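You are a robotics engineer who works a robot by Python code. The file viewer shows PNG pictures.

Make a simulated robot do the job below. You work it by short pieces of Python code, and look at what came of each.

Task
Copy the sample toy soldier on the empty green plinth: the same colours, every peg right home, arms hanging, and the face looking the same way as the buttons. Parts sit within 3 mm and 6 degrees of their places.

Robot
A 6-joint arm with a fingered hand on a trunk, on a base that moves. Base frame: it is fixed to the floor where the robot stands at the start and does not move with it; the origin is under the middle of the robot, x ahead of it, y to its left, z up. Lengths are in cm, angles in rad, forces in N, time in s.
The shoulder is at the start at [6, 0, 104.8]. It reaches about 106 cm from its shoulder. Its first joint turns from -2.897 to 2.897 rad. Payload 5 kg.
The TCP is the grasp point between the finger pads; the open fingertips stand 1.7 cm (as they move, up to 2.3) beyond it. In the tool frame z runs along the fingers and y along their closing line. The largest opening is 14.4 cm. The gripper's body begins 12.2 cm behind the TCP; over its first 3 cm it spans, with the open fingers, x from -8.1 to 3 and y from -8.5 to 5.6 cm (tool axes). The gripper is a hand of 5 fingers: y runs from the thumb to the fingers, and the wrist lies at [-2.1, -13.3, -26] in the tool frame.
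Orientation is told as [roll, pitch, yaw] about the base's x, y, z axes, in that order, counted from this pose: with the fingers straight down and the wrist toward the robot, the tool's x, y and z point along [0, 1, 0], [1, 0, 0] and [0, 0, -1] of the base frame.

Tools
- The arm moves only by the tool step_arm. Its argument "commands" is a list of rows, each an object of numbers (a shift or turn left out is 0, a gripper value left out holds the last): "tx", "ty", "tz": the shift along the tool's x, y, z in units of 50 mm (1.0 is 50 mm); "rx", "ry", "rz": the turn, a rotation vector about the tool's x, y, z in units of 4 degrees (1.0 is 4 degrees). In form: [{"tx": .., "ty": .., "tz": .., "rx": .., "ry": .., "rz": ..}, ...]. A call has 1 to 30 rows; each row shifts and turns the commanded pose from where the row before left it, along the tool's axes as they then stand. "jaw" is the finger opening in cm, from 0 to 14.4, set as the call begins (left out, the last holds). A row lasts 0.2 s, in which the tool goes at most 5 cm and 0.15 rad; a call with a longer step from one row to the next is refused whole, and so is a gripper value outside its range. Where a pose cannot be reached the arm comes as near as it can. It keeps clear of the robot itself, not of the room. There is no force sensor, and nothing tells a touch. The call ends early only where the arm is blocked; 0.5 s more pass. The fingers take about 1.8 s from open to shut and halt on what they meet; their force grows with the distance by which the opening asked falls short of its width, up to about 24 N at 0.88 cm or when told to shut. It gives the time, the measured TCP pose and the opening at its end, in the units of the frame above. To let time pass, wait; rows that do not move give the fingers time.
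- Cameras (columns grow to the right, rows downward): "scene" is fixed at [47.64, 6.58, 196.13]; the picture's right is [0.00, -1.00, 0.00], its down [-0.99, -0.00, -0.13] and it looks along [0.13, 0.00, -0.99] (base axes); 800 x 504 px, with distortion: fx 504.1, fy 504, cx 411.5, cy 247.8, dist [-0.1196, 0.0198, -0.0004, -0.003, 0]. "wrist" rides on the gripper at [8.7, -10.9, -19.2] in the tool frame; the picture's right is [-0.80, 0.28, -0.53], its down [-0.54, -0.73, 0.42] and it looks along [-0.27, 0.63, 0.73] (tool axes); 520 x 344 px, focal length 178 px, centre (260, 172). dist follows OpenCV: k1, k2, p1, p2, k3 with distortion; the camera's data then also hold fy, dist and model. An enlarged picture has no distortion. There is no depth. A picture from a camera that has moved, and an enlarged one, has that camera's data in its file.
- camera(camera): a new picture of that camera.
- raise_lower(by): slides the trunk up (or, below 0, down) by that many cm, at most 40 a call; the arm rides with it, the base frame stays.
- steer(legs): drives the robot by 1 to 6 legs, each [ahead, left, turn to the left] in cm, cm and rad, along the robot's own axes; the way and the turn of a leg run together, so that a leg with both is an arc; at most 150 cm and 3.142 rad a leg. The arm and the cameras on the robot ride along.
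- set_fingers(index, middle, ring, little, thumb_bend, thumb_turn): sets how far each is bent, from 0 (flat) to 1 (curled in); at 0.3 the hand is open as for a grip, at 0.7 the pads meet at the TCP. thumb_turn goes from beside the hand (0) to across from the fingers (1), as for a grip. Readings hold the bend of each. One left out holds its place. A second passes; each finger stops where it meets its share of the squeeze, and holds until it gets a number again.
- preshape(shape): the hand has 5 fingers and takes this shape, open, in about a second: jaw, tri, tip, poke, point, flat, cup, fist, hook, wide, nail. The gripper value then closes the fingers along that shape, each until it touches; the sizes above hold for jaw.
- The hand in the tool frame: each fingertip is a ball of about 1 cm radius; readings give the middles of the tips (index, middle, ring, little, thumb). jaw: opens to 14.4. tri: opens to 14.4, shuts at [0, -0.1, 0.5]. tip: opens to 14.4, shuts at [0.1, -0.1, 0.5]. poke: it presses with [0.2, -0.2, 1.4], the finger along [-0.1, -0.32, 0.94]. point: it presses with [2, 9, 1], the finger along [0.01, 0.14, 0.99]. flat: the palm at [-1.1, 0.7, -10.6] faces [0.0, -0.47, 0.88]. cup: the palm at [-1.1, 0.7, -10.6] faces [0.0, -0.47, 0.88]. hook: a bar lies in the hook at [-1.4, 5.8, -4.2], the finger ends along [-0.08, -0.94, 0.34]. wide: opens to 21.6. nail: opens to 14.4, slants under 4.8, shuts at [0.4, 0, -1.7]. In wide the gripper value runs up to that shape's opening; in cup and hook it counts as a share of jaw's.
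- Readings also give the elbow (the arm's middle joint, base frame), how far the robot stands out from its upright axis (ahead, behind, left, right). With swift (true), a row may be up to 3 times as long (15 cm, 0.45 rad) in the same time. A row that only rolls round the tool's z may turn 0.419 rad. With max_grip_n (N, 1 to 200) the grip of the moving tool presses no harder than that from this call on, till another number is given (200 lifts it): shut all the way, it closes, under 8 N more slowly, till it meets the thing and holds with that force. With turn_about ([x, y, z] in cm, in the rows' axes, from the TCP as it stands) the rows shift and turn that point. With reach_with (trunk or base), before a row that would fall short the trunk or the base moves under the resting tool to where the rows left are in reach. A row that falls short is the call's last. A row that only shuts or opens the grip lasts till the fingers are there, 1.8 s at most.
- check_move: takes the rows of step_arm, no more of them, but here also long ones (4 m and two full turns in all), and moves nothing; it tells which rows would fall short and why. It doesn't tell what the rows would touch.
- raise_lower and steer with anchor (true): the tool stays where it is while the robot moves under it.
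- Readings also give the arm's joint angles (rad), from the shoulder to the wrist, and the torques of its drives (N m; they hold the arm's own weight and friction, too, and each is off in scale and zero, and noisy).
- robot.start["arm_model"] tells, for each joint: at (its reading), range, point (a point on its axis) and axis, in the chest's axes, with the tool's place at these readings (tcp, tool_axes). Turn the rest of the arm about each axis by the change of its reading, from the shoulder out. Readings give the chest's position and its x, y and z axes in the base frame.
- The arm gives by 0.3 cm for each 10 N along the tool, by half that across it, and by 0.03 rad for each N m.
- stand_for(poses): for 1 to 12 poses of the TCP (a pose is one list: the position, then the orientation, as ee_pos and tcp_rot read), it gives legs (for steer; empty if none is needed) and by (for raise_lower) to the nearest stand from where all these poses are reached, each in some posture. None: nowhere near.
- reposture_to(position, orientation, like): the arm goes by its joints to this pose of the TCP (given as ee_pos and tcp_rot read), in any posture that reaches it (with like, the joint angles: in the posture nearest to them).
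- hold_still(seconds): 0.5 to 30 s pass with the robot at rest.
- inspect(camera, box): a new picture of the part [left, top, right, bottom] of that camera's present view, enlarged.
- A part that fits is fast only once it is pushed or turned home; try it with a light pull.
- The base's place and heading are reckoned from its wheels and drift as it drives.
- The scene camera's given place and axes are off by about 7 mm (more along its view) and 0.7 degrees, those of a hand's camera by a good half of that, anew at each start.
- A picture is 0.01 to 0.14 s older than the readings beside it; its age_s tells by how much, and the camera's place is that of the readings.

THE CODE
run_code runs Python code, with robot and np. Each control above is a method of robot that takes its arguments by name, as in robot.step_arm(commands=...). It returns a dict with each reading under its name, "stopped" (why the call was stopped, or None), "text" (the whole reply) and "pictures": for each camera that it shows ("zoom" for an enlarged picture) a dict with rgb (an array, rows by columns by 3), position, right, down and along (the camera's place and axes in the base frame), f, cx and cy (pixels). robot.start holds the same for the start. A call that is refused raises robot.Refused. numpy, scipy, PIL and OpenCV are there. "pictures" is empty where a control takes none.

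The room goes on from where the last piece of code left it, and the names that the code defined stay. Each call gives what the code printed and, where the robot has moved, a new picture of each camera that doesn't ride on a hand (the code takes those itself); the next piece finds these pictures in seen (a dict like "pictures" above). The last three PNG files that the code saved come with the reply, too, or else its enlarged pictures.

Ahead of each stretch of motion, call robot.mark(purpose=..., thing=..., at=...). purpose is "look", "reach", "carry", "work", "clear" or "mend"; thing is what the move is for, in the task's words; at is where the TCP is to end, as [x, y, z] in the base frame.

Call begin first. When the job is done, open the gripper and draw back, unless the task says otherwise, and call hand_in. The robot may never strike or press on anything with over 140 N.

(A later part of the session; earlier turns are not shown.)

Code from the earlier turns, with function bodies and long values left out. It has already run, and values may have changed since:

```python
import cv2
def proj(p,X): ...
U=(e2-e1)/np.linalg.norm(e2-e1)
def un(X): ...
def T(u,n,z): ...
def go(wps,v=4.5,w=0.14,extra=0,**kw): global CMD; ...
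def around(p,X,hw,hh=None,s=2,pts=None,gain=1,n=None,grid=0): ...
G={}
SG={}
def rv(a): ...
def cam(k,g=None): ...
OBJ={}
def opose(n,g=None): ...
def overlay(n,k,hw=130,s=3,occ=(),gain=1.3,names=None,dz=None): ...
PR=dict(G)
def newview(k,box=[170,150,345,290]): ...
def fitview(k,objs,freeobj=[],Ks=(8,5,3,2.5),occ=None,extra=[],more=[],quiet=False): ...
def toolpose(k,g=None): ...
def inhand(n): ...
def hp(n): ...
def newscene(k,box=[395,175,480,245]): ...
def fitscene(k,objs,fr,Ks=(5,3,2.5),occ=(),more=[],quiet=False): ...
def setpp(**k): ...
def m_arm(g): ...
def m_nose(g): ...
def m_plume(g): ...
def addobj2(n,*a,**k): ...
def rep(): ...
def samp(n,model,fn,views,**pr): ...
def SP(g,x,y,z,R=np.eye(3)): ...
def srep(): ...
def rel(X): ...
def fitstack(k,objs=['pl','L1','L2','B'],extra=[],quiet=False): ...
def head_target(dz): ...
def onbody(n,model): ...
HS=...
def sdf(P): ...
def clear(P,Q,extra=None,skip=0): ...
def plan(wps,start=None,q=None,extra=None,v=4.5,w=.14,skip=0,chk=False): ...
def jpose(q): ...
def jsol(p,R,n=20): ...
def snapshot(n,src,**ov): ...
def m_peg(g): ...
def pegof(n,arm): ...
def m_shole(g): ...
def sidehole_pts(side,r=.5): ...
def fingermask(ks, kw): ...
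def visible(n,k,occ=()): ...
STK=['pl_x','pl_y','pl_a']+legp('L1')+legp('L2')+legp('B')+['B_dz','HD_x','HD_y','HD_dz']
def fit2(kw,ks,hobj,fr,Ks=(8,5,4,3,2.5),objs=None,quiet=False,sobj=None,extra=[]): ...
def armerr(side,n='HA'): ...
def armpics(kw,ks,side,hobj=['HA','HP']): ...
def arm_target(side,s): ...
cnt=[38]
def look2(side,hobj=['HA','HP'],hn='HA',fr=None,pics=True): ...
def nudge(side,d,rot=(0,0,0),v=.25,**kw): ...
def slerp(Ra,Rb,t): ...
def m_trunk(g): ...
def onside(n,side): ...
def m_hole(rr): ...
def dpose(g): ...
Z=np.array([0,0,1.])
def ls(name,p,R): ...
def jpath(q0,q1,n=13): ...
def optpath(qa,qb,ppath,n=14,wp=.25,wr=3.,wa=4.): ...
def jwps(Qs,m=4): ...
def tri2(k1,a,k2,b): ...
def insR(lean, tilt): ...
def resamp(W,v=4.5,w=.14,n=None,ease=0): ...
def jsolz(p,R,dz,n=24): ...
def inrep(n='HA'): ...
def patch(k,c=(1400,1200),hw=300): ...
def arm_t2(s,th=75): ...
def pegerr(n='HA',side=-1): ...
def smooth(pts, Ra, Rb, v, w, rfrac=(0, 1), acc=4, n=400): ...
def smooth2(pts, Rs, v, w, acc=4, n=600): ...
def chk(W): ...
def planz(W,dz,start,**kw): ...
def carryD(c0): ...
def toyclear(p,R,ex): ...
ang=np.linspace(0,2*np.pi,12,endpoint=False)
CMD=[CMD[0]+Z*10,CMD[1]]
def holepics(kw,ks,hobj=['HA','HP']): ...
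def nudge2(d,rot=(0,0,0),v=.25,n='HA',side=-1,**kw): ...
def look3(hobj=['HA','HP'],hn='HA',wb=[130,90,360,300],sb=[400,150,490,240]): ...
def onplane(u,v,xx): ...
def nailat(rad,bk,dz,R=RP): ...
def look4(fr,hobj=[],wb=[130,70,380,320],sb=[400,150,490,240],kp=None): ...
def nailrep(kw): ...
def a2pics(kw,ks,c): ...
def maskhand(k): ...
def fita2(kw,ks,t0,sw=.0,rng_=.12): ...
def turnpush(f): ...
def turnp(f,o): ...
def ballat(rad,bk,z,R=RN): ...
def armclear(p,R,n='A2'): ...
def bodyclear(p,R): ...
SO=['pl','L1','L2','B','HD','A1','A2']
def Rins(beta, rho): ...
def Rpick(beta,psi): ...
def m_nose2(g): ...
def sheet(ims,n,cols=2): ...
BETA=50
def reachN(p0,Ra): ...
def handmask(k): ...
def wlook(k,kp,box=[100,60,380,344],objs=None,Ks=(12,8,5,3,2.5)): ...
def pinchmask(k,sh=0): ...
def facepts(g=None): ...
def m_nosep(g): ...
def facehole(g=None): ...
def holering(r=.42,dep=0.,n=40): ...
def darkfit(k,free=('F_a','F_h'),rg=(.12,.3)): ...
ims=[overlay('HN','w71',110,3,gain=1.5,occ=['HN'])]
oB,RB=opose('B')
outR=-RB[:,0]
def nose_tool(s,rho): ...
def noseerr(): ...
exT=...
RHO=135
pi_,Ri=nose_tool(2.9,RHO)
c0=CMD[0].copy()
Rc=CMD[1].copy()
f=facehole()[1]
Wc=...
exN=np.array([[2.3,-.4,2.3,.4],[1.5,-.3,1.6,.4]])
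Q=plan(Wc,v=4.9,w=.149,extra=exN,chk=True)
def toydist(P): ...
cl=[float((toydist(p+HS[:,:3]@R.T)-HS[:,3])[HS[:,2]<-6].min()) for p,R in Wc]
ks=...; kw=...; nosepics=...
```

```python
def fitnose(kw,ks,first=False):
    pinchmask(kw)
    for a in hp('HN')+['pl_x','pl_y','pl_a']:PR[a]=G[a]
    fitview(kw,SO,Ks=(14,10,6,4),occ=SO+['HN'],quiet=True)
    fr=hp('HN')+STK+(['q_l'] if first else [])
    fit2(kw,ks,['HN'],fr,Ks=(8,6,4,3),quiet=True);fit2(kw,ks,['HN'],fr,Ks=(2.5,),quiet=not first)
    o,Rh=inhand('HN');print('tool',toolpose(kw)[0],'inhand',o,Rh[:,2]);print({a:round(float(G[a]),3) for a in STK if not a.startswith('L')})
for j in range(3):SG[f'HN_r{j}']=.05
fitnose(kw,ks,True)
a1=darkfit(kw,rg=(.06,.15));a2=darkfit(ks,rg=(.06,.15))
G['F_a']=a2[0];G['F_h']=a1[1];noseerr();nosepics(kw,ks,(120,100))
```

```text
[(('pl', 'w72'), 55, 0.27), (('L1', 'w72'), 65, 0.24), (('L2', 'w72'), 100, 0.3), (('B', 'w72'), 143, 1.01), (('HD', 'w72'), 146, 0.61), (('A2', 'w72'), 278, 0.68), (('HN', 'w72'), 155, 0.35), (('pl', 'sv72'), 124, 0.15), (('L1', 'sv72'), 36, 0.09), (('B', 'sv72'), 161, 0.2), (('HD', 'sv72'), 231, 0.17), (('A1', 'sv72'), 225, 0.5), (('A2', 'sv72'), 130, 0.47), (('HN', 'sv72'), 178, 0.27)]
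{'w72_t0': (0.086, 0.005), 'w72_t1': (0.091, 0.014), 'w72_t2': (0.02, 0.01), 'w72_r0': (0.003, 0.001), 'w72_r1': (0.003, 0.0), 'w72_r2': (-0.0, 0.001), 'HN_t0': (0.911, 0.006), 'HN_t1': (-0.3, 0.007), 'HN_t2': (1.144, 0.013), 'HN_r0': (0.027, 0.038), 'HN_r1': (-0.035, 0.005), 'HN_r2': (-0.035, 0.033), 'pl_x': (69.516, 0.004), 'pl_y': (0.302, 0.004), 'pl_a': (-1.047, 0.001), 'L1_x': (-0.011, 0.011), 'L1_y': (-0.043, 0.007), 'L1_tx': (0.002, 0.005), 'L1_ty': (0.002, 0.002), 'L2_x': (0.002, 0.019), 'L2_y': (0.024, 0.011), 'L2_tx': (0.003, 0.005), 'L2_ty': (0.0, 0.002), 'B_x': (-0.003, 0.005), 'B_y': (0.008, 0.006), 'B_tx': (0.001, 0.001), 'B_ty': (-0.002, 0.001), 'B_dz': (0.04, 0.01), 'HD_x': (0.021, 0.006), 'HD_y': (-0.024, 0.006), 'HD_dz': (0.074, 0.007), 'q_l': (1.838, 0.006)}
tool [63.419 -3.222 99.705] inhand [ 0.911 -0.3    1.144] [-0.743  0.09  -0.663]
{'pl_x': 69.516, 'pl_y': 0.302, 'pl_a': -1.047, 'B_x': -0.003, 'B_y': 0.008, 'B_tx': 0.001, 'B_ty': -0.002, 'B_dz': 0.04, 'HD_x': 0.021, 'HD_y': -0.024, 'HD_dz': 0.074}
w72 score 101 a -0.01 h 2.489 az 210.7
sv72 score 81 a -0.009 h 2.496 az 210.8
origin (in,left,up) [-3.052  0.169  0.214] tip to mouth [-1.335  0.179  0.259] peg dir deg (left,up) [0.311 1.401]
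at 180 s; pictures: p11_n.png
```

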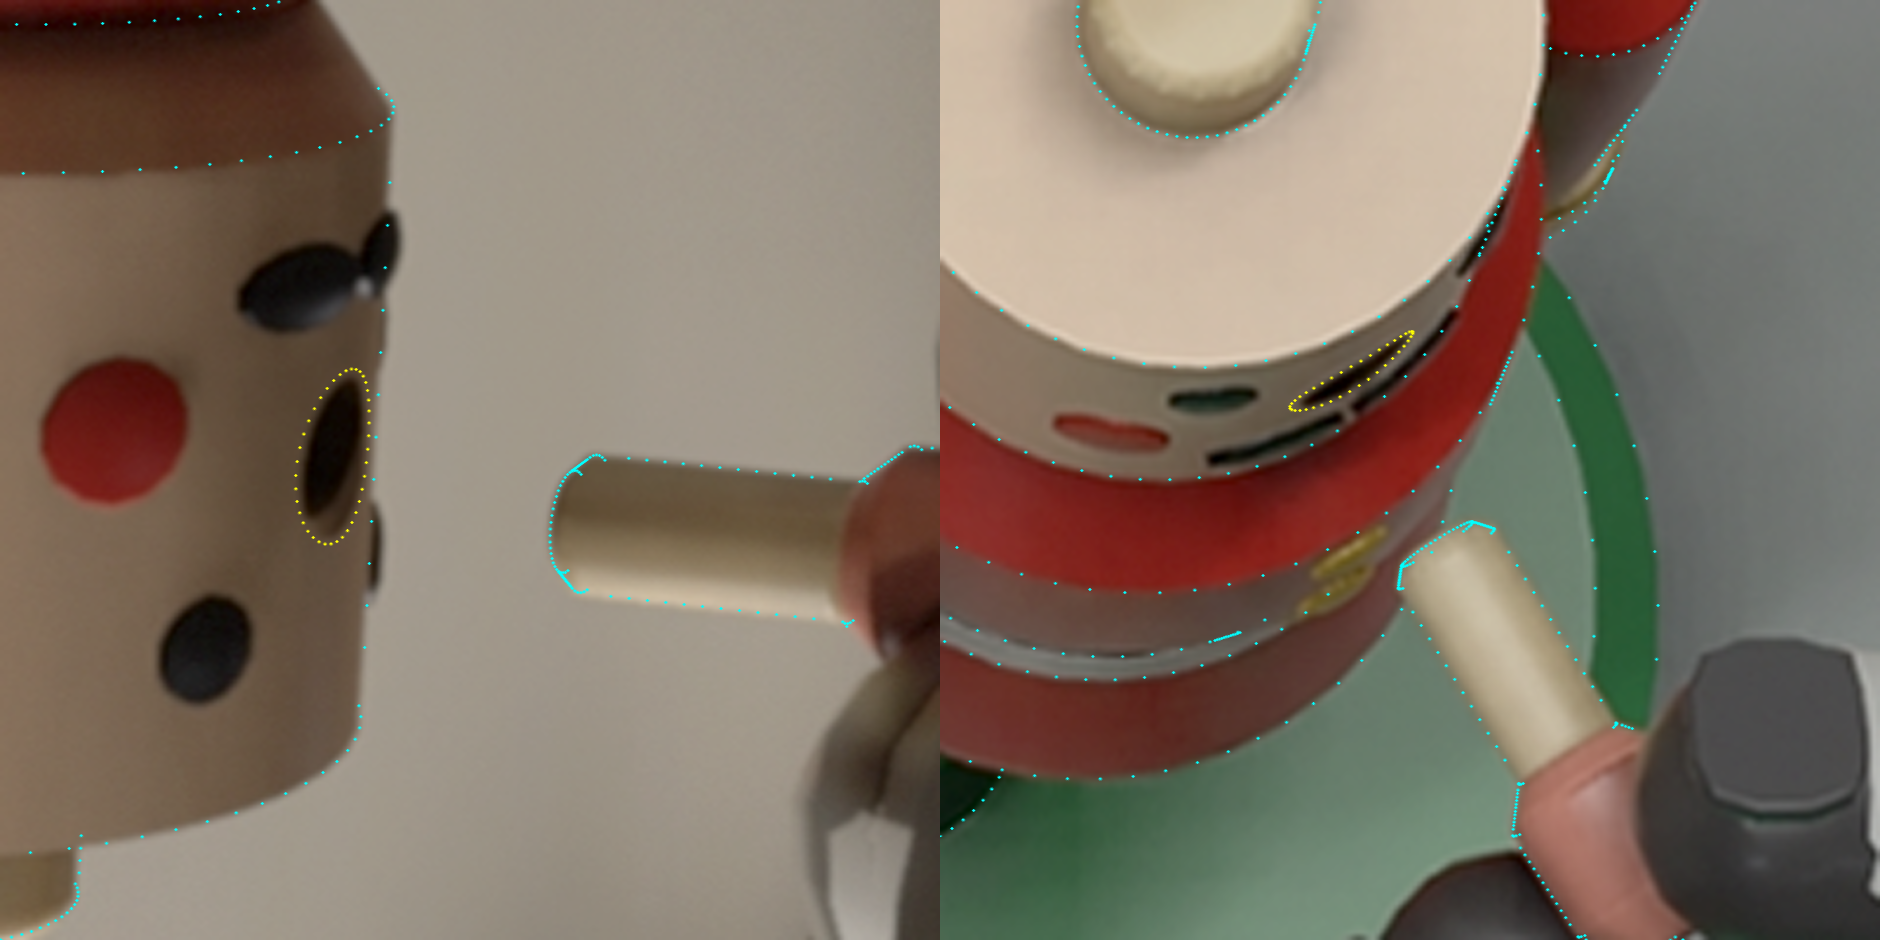

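```python
def nudgeN(d,rot=(0,0,0),v=.25,first=None,**kw_):
    c,f,u=facehole();F=np.stack([-f,np.cross(u,-f),u],1);D=F@rv(np.radians(rot))@F.T
    o,R=opose('HN');piv=o-R[:,2]*G['q_l'];x=toolpose(OBJ['HN']['k'])[0];b=CMD[0]+(D@(x-piv)-(x-piv));d=np.array(d,float)
    W=[(b+F@d,D@CMD[1])]
    if first is not None:W=[(b+F@np.array([first,d[1],d[2]]),D@CMD[1])]+W
    return go(W,v=v,w=.02,**kw_)
def lookN():
    i=cnt[0];cnt[0]+=1;kw,ks=f'w{i}',f'sv{i}';kp=OBJ['HN']['k']
    newview(kw,[110,60,330,290]);OBJ['HN']['k']=kw;newscene(ks,[400,160,490,245])
    for j in range(3):G[f'{kw}_t{j}']=G[f'{kp}_t{j}'];G[f'{kw}_r{j}']=G[f'{kp}_r{j}']
    fitnose(kw,ks);noseerr();nosepics(kw,ks,(120,100));return kw,ks
robot.mark(purpose='work',thing='the nose, peg into the face',at=[float(v) for v in nose_tool(0,RHO)[0]])
nudgeN([1.1,-.18,-.26],(0,1.3,-.3),v=.3,first=.5)
kw,ks=lookN()
```

```text
stopped None
time 181.4
ee_pos [64.43, -2.88, 99.39]
tcp_rot [-2.33, 0.782, 2.224]
opening 0.34
joint angles [0.391, 0.834, 0.0, 2.012, -1.311, -2.04, -1.651]
joint torques [-0.42, -25.28, 1.62, -5.27, 0.69, -1.66, -0.02]
cmd [64.705 -2.876 99.423] meas-cmd [-0.275 -0.004 -0.033] [-0.002 -0.002 -0.006] chest z 114.45
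tool [64.4   -2.7   99.478] inhand [ 0.93  -0.317  1.081] [-0.744  0.098 -0.661]
{'pl_x': 69.517, 'pl_y': 0.303, 'pl_a': -1.047, 'B_x': -0.008, 'B_y': 0.009, 'B_tx': 0.001, 'B_ty': -0.002, 'B_dz': 0.05, 'HD_x': 0.021, 'HD_y': -0.024, 'HD_dz': 0.063}
origin (in,left,up) [-1.962  0.044 -0.074] tip to mouth [-0.244  0.021 -0.06 ] peg dir deg (left,up) [-0.717  0.441]
at 181 s; pictures: scene, p12_n.png
```

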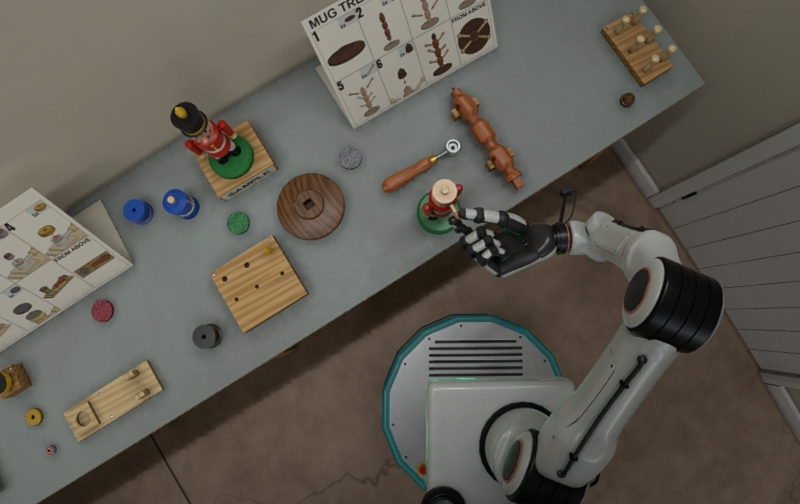

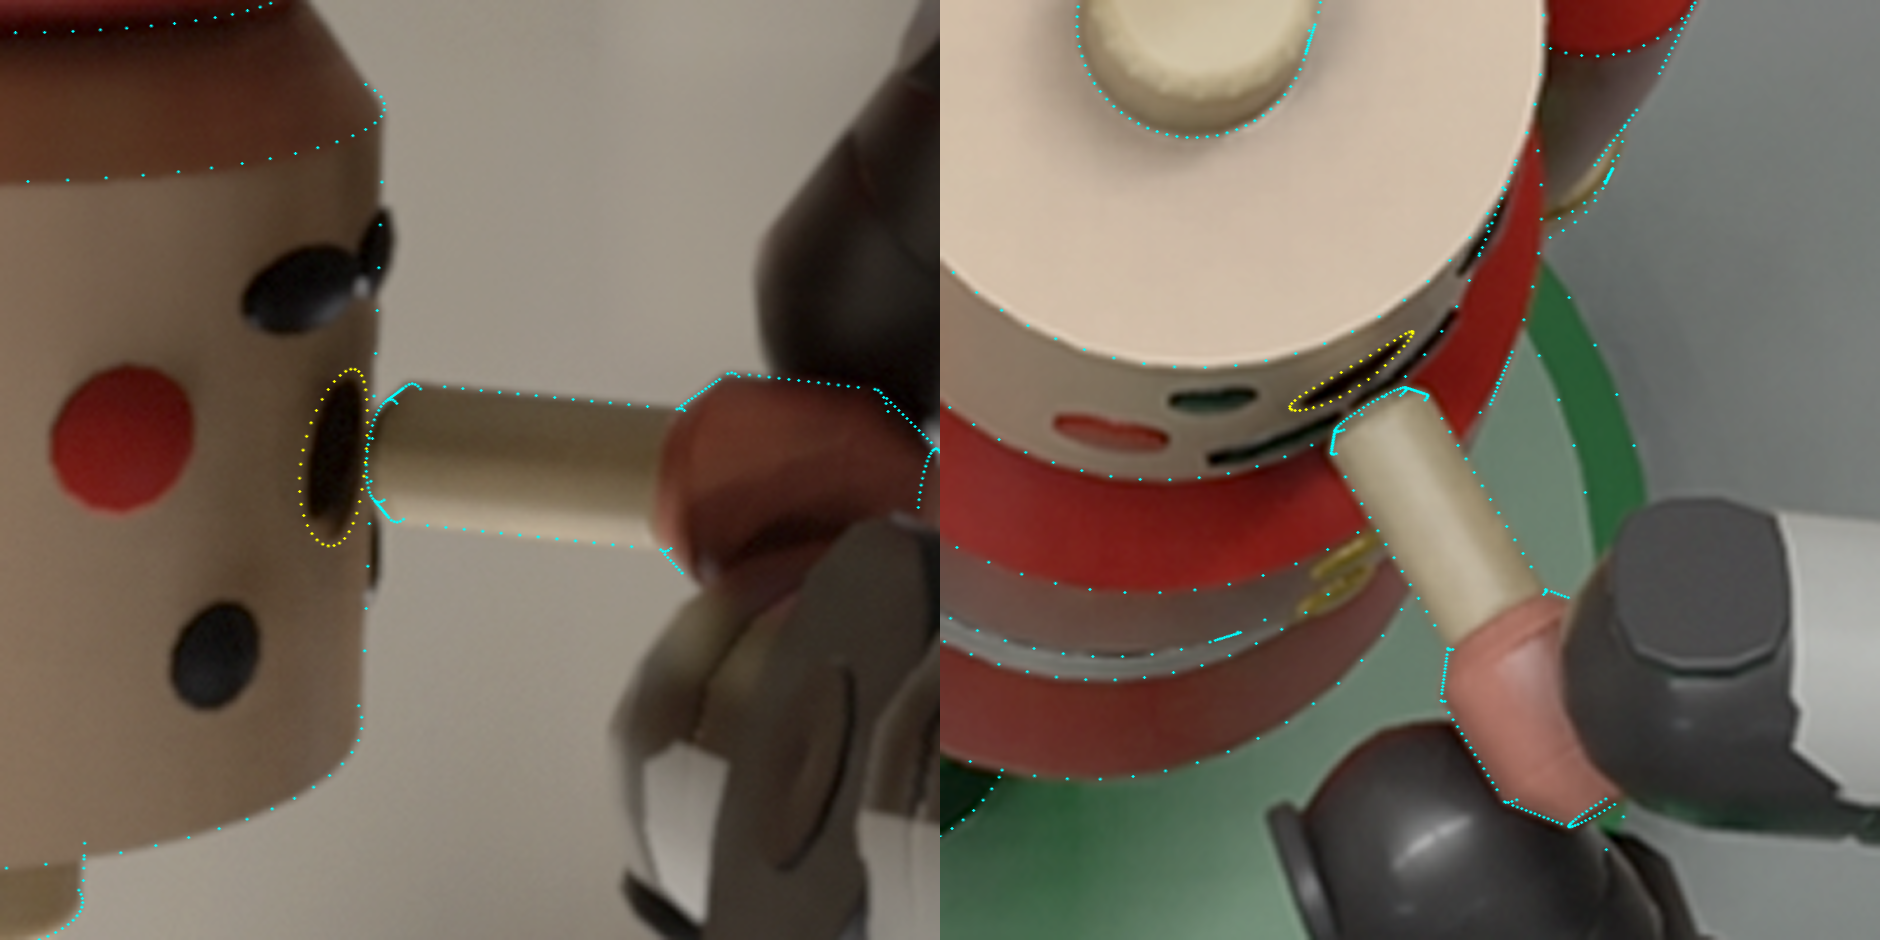

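```python
nudgeN([.68,-.02,.05],(0,.2,.3),v=.2,first=.2)
kw,ks=lookN()
```

```text
stopped None
time 183.1
ee_pos [65.1, -2.56, 99.47]
tcp_rot [-2.328, 0.779, 2.235]
opening 0.34
joint angles [0.379, 0.843, 0.0, 1.99, -1.3, -2.047, -1.63]
joint torques [0.05, -26.82, 1.37, -5.58, 0.93, -1.7, 0.0]
cmd [65.307 -2.561 99.486] meas-cmd [-0.207  0.001 -0.016] [ 0.002 -0.002 -0.001] chest z 114.45
tool [65.093 -2.431 99.49 ] inhand [ 0.911 -0.303  1.087] [-0.742  0.093 -0.664]
{'pl_x': 69.516, 'pl_y': 0.303, 'pl_a': -1.047, 'B_x': -0.006, 'B_y': 0.005, 'B_tx': -0.0, 'B_ty': -0.001, 'B_dz': 0.053, 'HD_x': 0.027, 'HD_y': -0.025, 'HD_dz': 0.074}
origin (in,left,up) [-1.254 -0.044 -0.081] tip to mouth [ 0.464 -0.041 -0.069] peg dir deg (left,up) [0.072 0.374]
at 183 s; pictures: scene, p13_n.png
```

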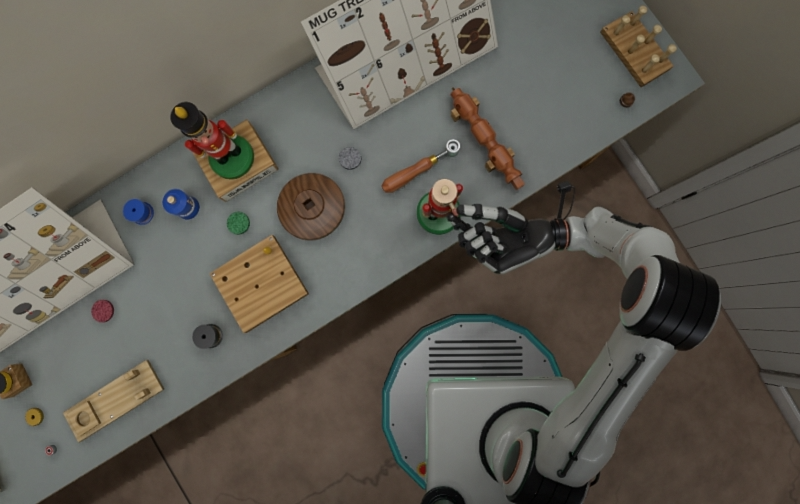

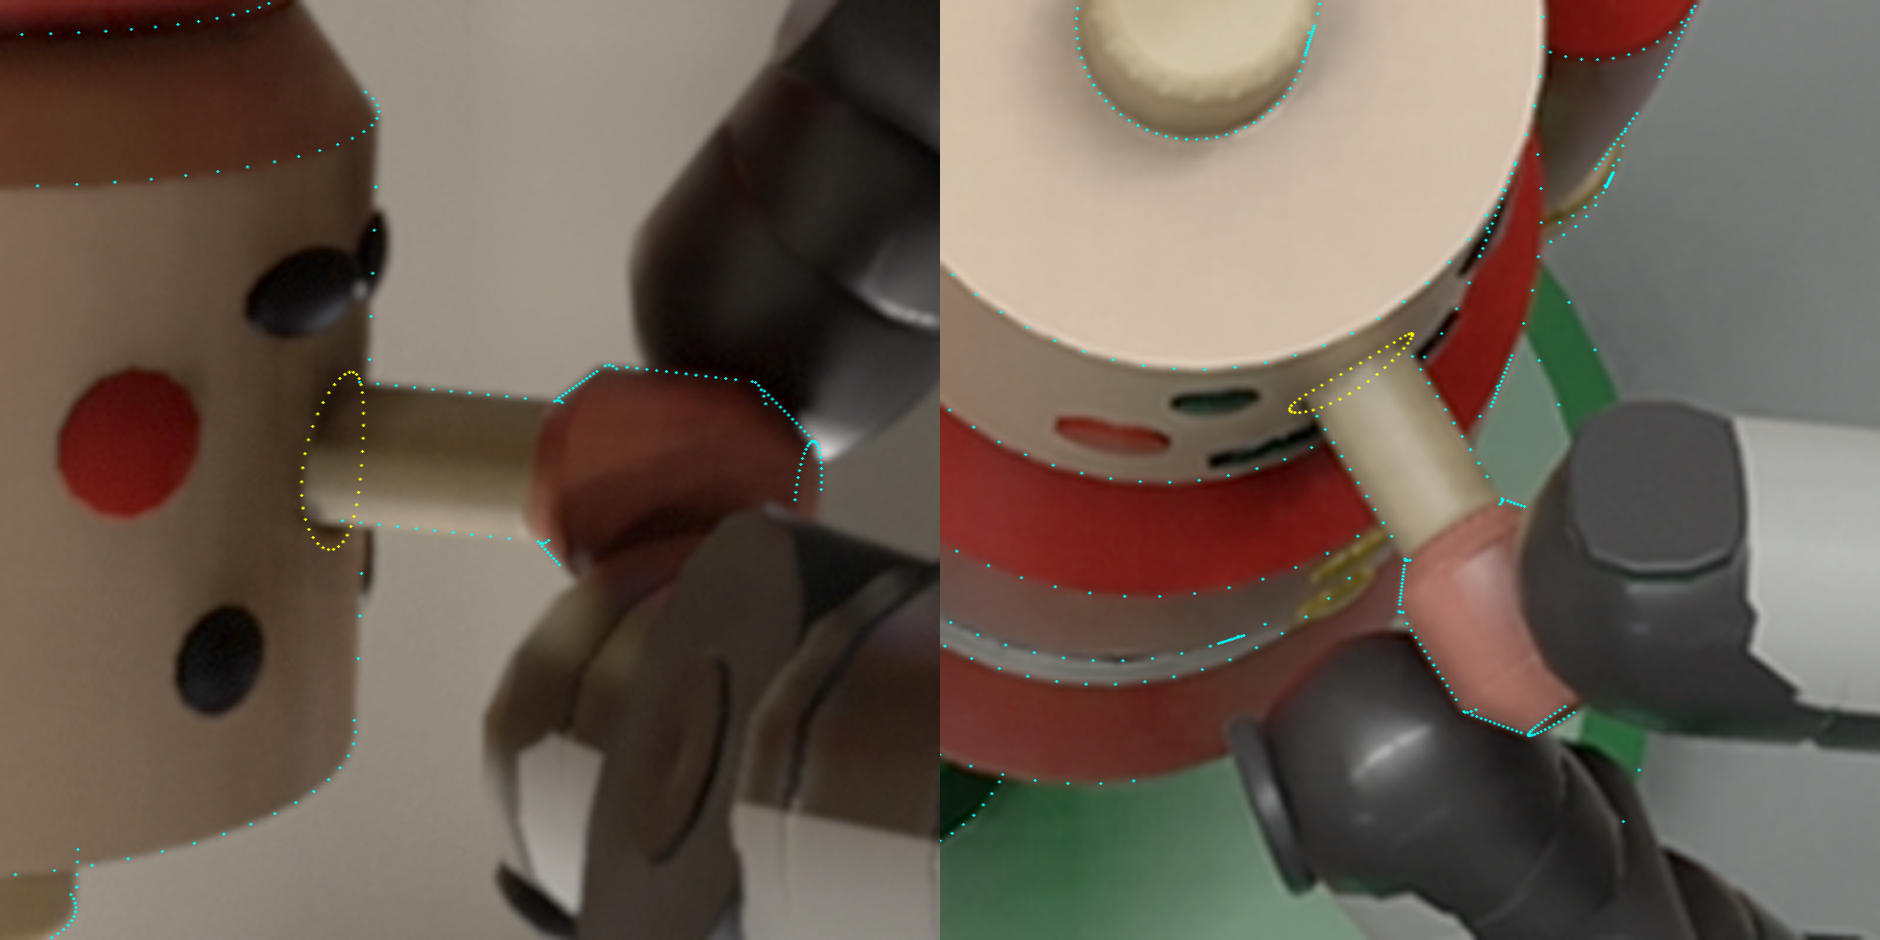

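```python
nudgeN([.8,.04,.06],(0,0,0),v=.2,first=.25)
kw,ks=lookN()
```

```text
stopped None
time 184.7
ee_pos [65.91, -2.11, 99.55]
tcp_rot [-2.33, 0.779, 2.235]
opening 0.34
joint angles [0.363, 0.846, 0.0, 1.976, -1.285, -2.047, -1.62]
joint torques [-0.57, -26.15, 0.97, -4.84, 1.01, -1.39, 0.04]
cmd [65.974 -2.117 99.547] meas-cmd [-0.064  0.007  0.003] [ 0.003 -0.003  0.   ] chest z 114.45
tool [65.391 -2.026 99.421] inhand [ 0.92  -0.325  1.056] [-0.815  0.169 -0.554]
{'pl_x': 69.518, 'pl_y': 0.303, 'pl_a': -1.052, 'B_x': 0.098, 'B_y': 0.106, 'B_tx': -0.002, 'B_ty': 0.008, 'B_dz': 0.041, 'HD_x': -0.056, 'HD_y': -0.073, 'HD_dz': 0.019}
origin (in,left,up) [-0.948  0.095 -0.088] tip to mouth [ 0.752 -0.164 -0.09 ] peg dir deg (left,up) [-8.089 -0.066]
at 185 s; pictures: scene, p14_n.png
```

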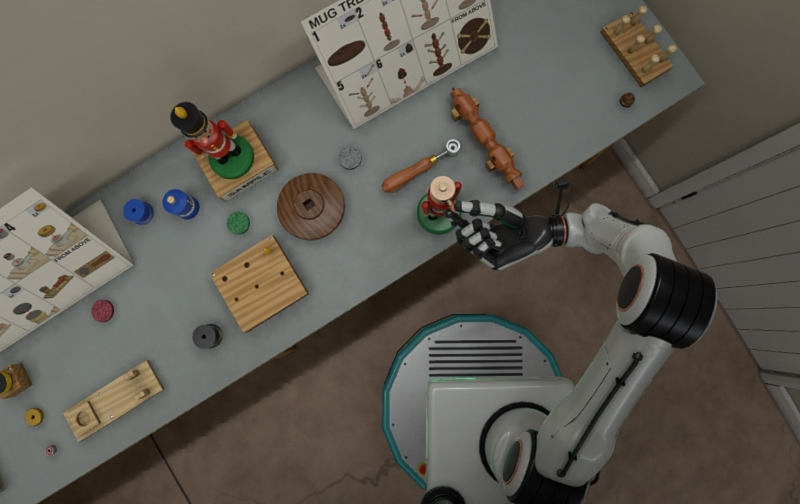

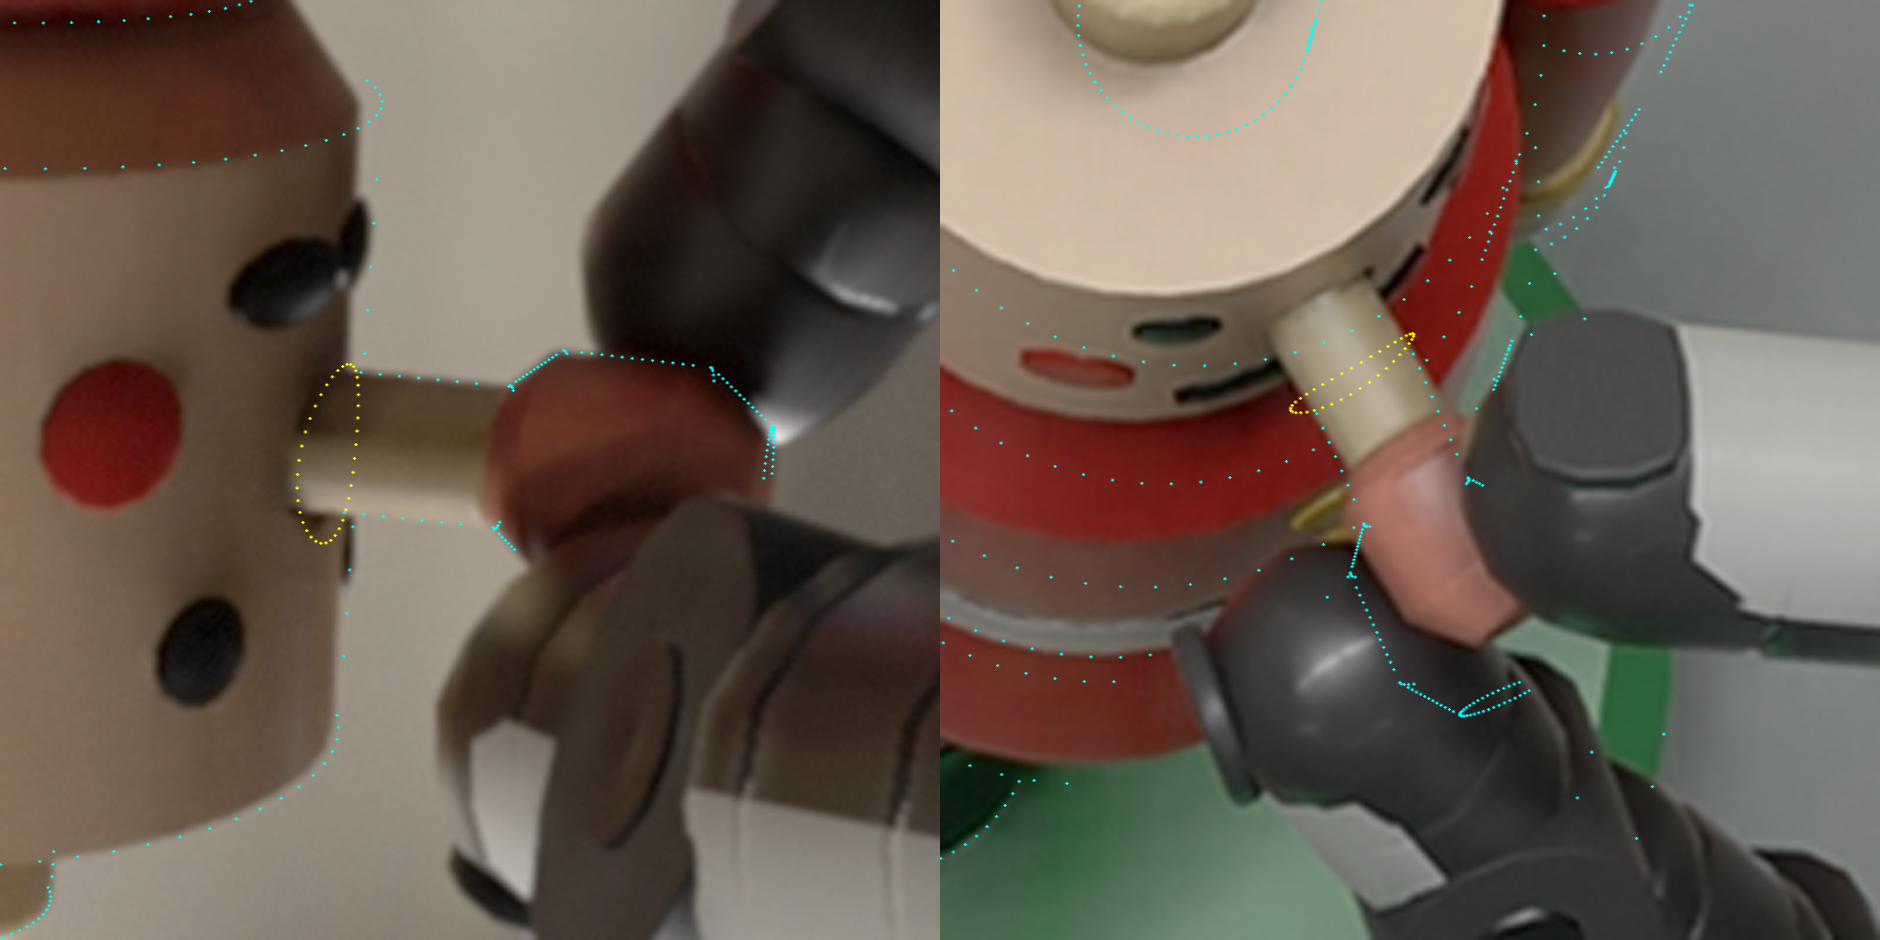

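```python
for a,v in dict(pl_x=69.516,pl_y=.303,pl_a=-1.047,B_x=-.006,B_y=.005,B_tx=0.,B_ty=-.001,B_dz=.053,HD_x=.027,HD_y=-.025,HD_dz=.074).items():G[a]=v
for j,v in enumerate((.911,-.303,1.087)):G[f'HN_t{j}']=v
for j,v in enumerate((.027,-.035,-.035)):G[f'HN_r{j}']=v
c,f,u=facehole();c0=CMD[0].copy();Rc=CMD[1].copy()
r=go([(c0+f*.1+Z*.06,Rc),(c0+f*.4+Z*.08,Rc)],v=.1);print(r['fingertips'])
OBJ['HN']['k']='w74'
kw,ks=lookN()
```

```text
stopped None
time 186.3
ee_pos [65.53, -2.37, 99.67]
tcp_rot [-2.328, 0.779, 2.235]
opening 0.39
joint angles [0.374, 0.838, 0.0, 1.984, -1.293, -2.051, -1.618]
joint torques [0.51, -26.54, 0.95, -5.62, 1.01, -1.78, 0.06]
cmd [65.63  -2.322 99.626] meas-cmd [-0.1   -0.048  0.044] [ 0.002 -0.002 -0.001] chest z 114.45
[[0.06, 1.3, 0.71], [-1.3, -0.49, -7.67], [-3.48, -0.73, -8.72], [-5.05, -0.97, -9.44], [-0.1, -1.66, 0.35]]
tool [65.468 -2.24  99.762] inhand [ 0.955 -0.278  1.023] [-0.761  0.048 -0.647]
{'pl_x': 69.52, 'pl_y': 0.304, 'pl_a': -1.044, 'B_x': 0.045, 'B_y': 0.023, 'B_tx': -0.004, 'B_ty': 0.008, 'B_dz': 0.052, 'HD_x': 0.117, 'HD_y': 0.017, 'HD_dz': 0.09}
origin (in,left,up) [-1.108 -0.056  0.067] tip to mouth [ 0.608 -0.035  0.004] peg dir deg (left,up) [ 0.654 -1.973]
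at 186 s; pictures: scene, p15_n.png
```

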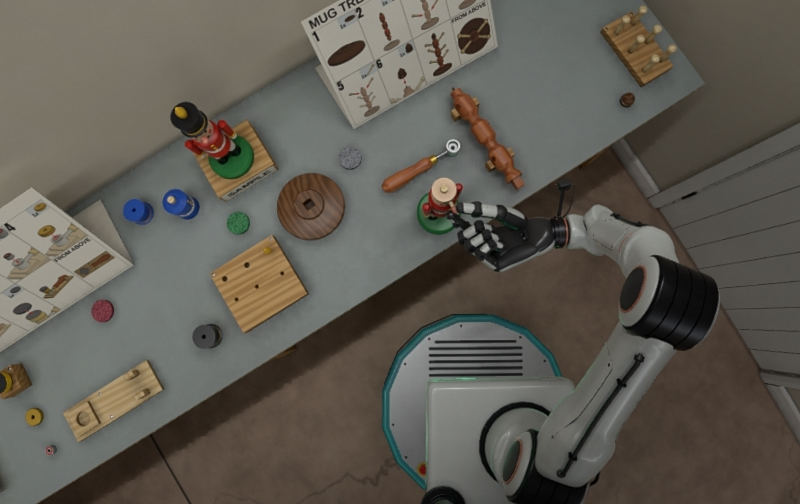

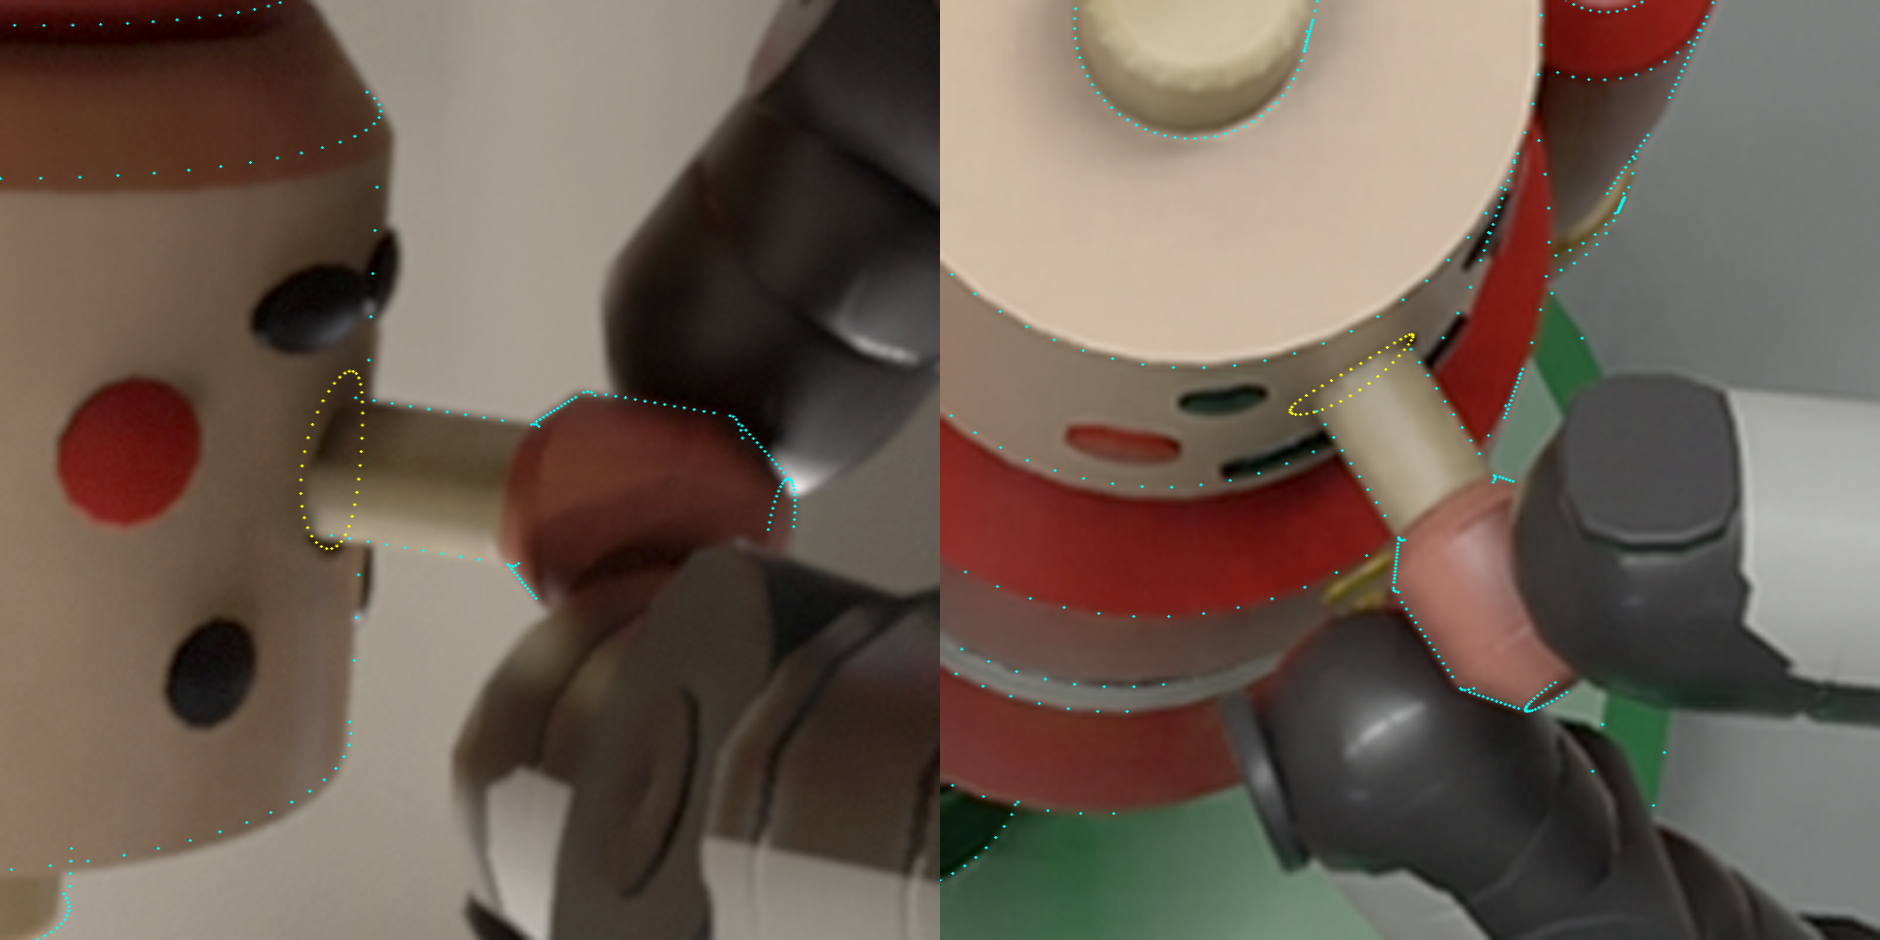

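```python
def fitlean(kw,ks,hobj=['HN'],hn='HN',init=None):
    keep=dict(SG)
    SG.update(B_x=.5,B_y=.5,B_tx=.05,B_ty=.05,B_dz=.2,HD_x=.06,HD_y=.06,HD_tx=.05,HD_ty=.05,HD_dz=.15)
    fr=['B_x','B_y','B_tx','B_ty','B_dz','HD_x','HD_y','HD_tx','HD_ty','HD_dz']
    if init:G.update(init)
    ob=['B','HD','A1','A2']
    for j in range(3):PR[f'{kw}_t{j}']=G[f'w74_t{j}'];G[f'{kw}_t{j}']=G[f'w74_t{j}']
    fit2(kw,ks,hobj,hp(hn)+fr,Ks=(16,12,8,6,4,3),objs=ob,quiet=True);fit2(kw,ks,hobj,hp(hn)+fr,Ks=(2.5,),objs=ob)
    SG.update(keep)
    print('body tilt deg',np.degrees(opose('B')[1][:,2][:2]),'head tilt',np.degrees(opose('HD')[1][:,2][:2]));noseerr();print(inhand('HN')[0],inhand('HN')[1][:,2])
fitlean('w76','sv76',init=dict(B_x=.08,B_y=.05,B_dz=.11,HD_x=.03,HD_y=-.02,HD_tx=-.015,HD_ty=.025));nosepics('w76','sv76',(200,130))
st76={a:G[a] for a in G}
fitlean('w75','sv75',init=dict(B_x=.22,B_y=.14,B_dz=.18,B_tx=-.012,B_ty=.02,HD_x=.03,HD_y=-.02,HD_tx=-.015,HD_ty=.025)) if OBJ['HN'].update(k='w75') is None else 0
nosepics('w75','sv75',(200,130));OBJ['HN']['k']='w76';G.update(st76)
```

```text
[(('B', 'w76'), 135, 0.96), (('HD', 'w76'), 143, 0.55), (('A2', 'w76'), 277, 0.59), (('HN', 'w76'), 100, 0.56), (('B', 'sv76'), 119, 0.17), (('HD', 'sv76'), 225, 0.16), (('A1', 'sv76'), 226, 0.48), (('A2', 'sv76'), 135, 0.68), (('HN', 'sv76'), 99, 0.2)]
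{'w76_t0': (-0.058, 0.011), 'w76_t1': (-0.059, 0.014), 'w76_t2': (0.058, 0.045), 'w76_r0': (0.005, 0.001), 'w76_r1': (0.002, 0.001), 'w76_r2': (0.002, 0.001), 'HN_t0': (0.951, 0.006), 'HN_t1': (-0.269, 0.007), 'HN_t2': (1.039, 0.013), 'HN_r0': (0.001, 0.038), 'HN_r1': (-0.008, 0.008), 'HN_r2': (-0.002, 0.032), 'B_x': (0.043, 0.01), 'B_y': (0.028, 0.005), 'B_tx': (-0.003, 0.001), 'B_ty': (0.007, 0.001), 'B_dz': (0.093, 0.046), 'HD_x': (0.001, 0.007), 'HD_y': (-0.03, 0.008), 'HD_tx': (-0.015, 0.002), 'HD_ty': (0.032, 0.002), 'HD_dz': (0.121, 0.008)}
body tilt deg [0.39  0.188] head tilt [2.244 1.052]
origin (in,left,up) [-1.062 -0.066 -0.07 ] tip to mouth [ 0.656 -0.045 -0.072] peg dir deg (left,up) [ 0.645 -0.057]
[ 0.951 -0.269  1.039] [-0.763  0.048 -0.645]
[(('B', 'w75'), 127, 0.94), (('HD', 'w75'), 144, 0.43), (('A2', 'w75'), 284, 0.56), (('HN', 'w75'), 99, 0.38), (('B', 'sv75'), 114, 0.19), (('HD', 'sv75'), 230, 0.22), (('A1', 'sv75'), 226, 0.37), (('A2', 'sv75'), 140, 0.5), (('HN', 'sv75'), 100, 0.21)]
{'w75_t0': (0.138, 0.011), 'w75_t1': (0.141, 0.014), 'w75_t2': (0.133, 0.043), 'w75_r0': (0.004, 0.001), 'w75_r1': (0.006, 0.001), 'w75_r2': (0.002, 0.001), 'HN_t0': (0.918, 0.006), 'HN_t1': (-0.324, 0.007), 'HN_t2': (1.065, 0.013), 'HN_r0': (0.026, 0.038), 'HN_r1': (-0.025, 0.008), 'HN_r2': (-0.032, 0.033), 'B_x': (0.206, 0.01), 'B_y': (0.13, 0.005), 'B_tx': (-0.021, 0.001), 'B_ty': (0.035, 0.001), 'B_dz': (0.154, 0.044), 'HD_x': (0.027, 0.007), 'HD_y': (0.003, 0.008), 'HD_tx': (0.009, 0.002), 'HD_ty': (-0.02, 0.002), 'HD_dz': (0.128, 0.008)}
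body tilt deg [1.983 1.179] head tilt [0.823 0.691]
origin (in,left,up) [-1.057 -0.    -0.11 ] tip to mouth [ 0.661 -0.004 -0.09 ] peg dir deg (left,up) [-0.129  0.62 ]
[ 0.918 -0.324  1.065] [-0.75   0.087 -0.656]
at 186 s; pictures: p16_n.png, p17_n.png
```

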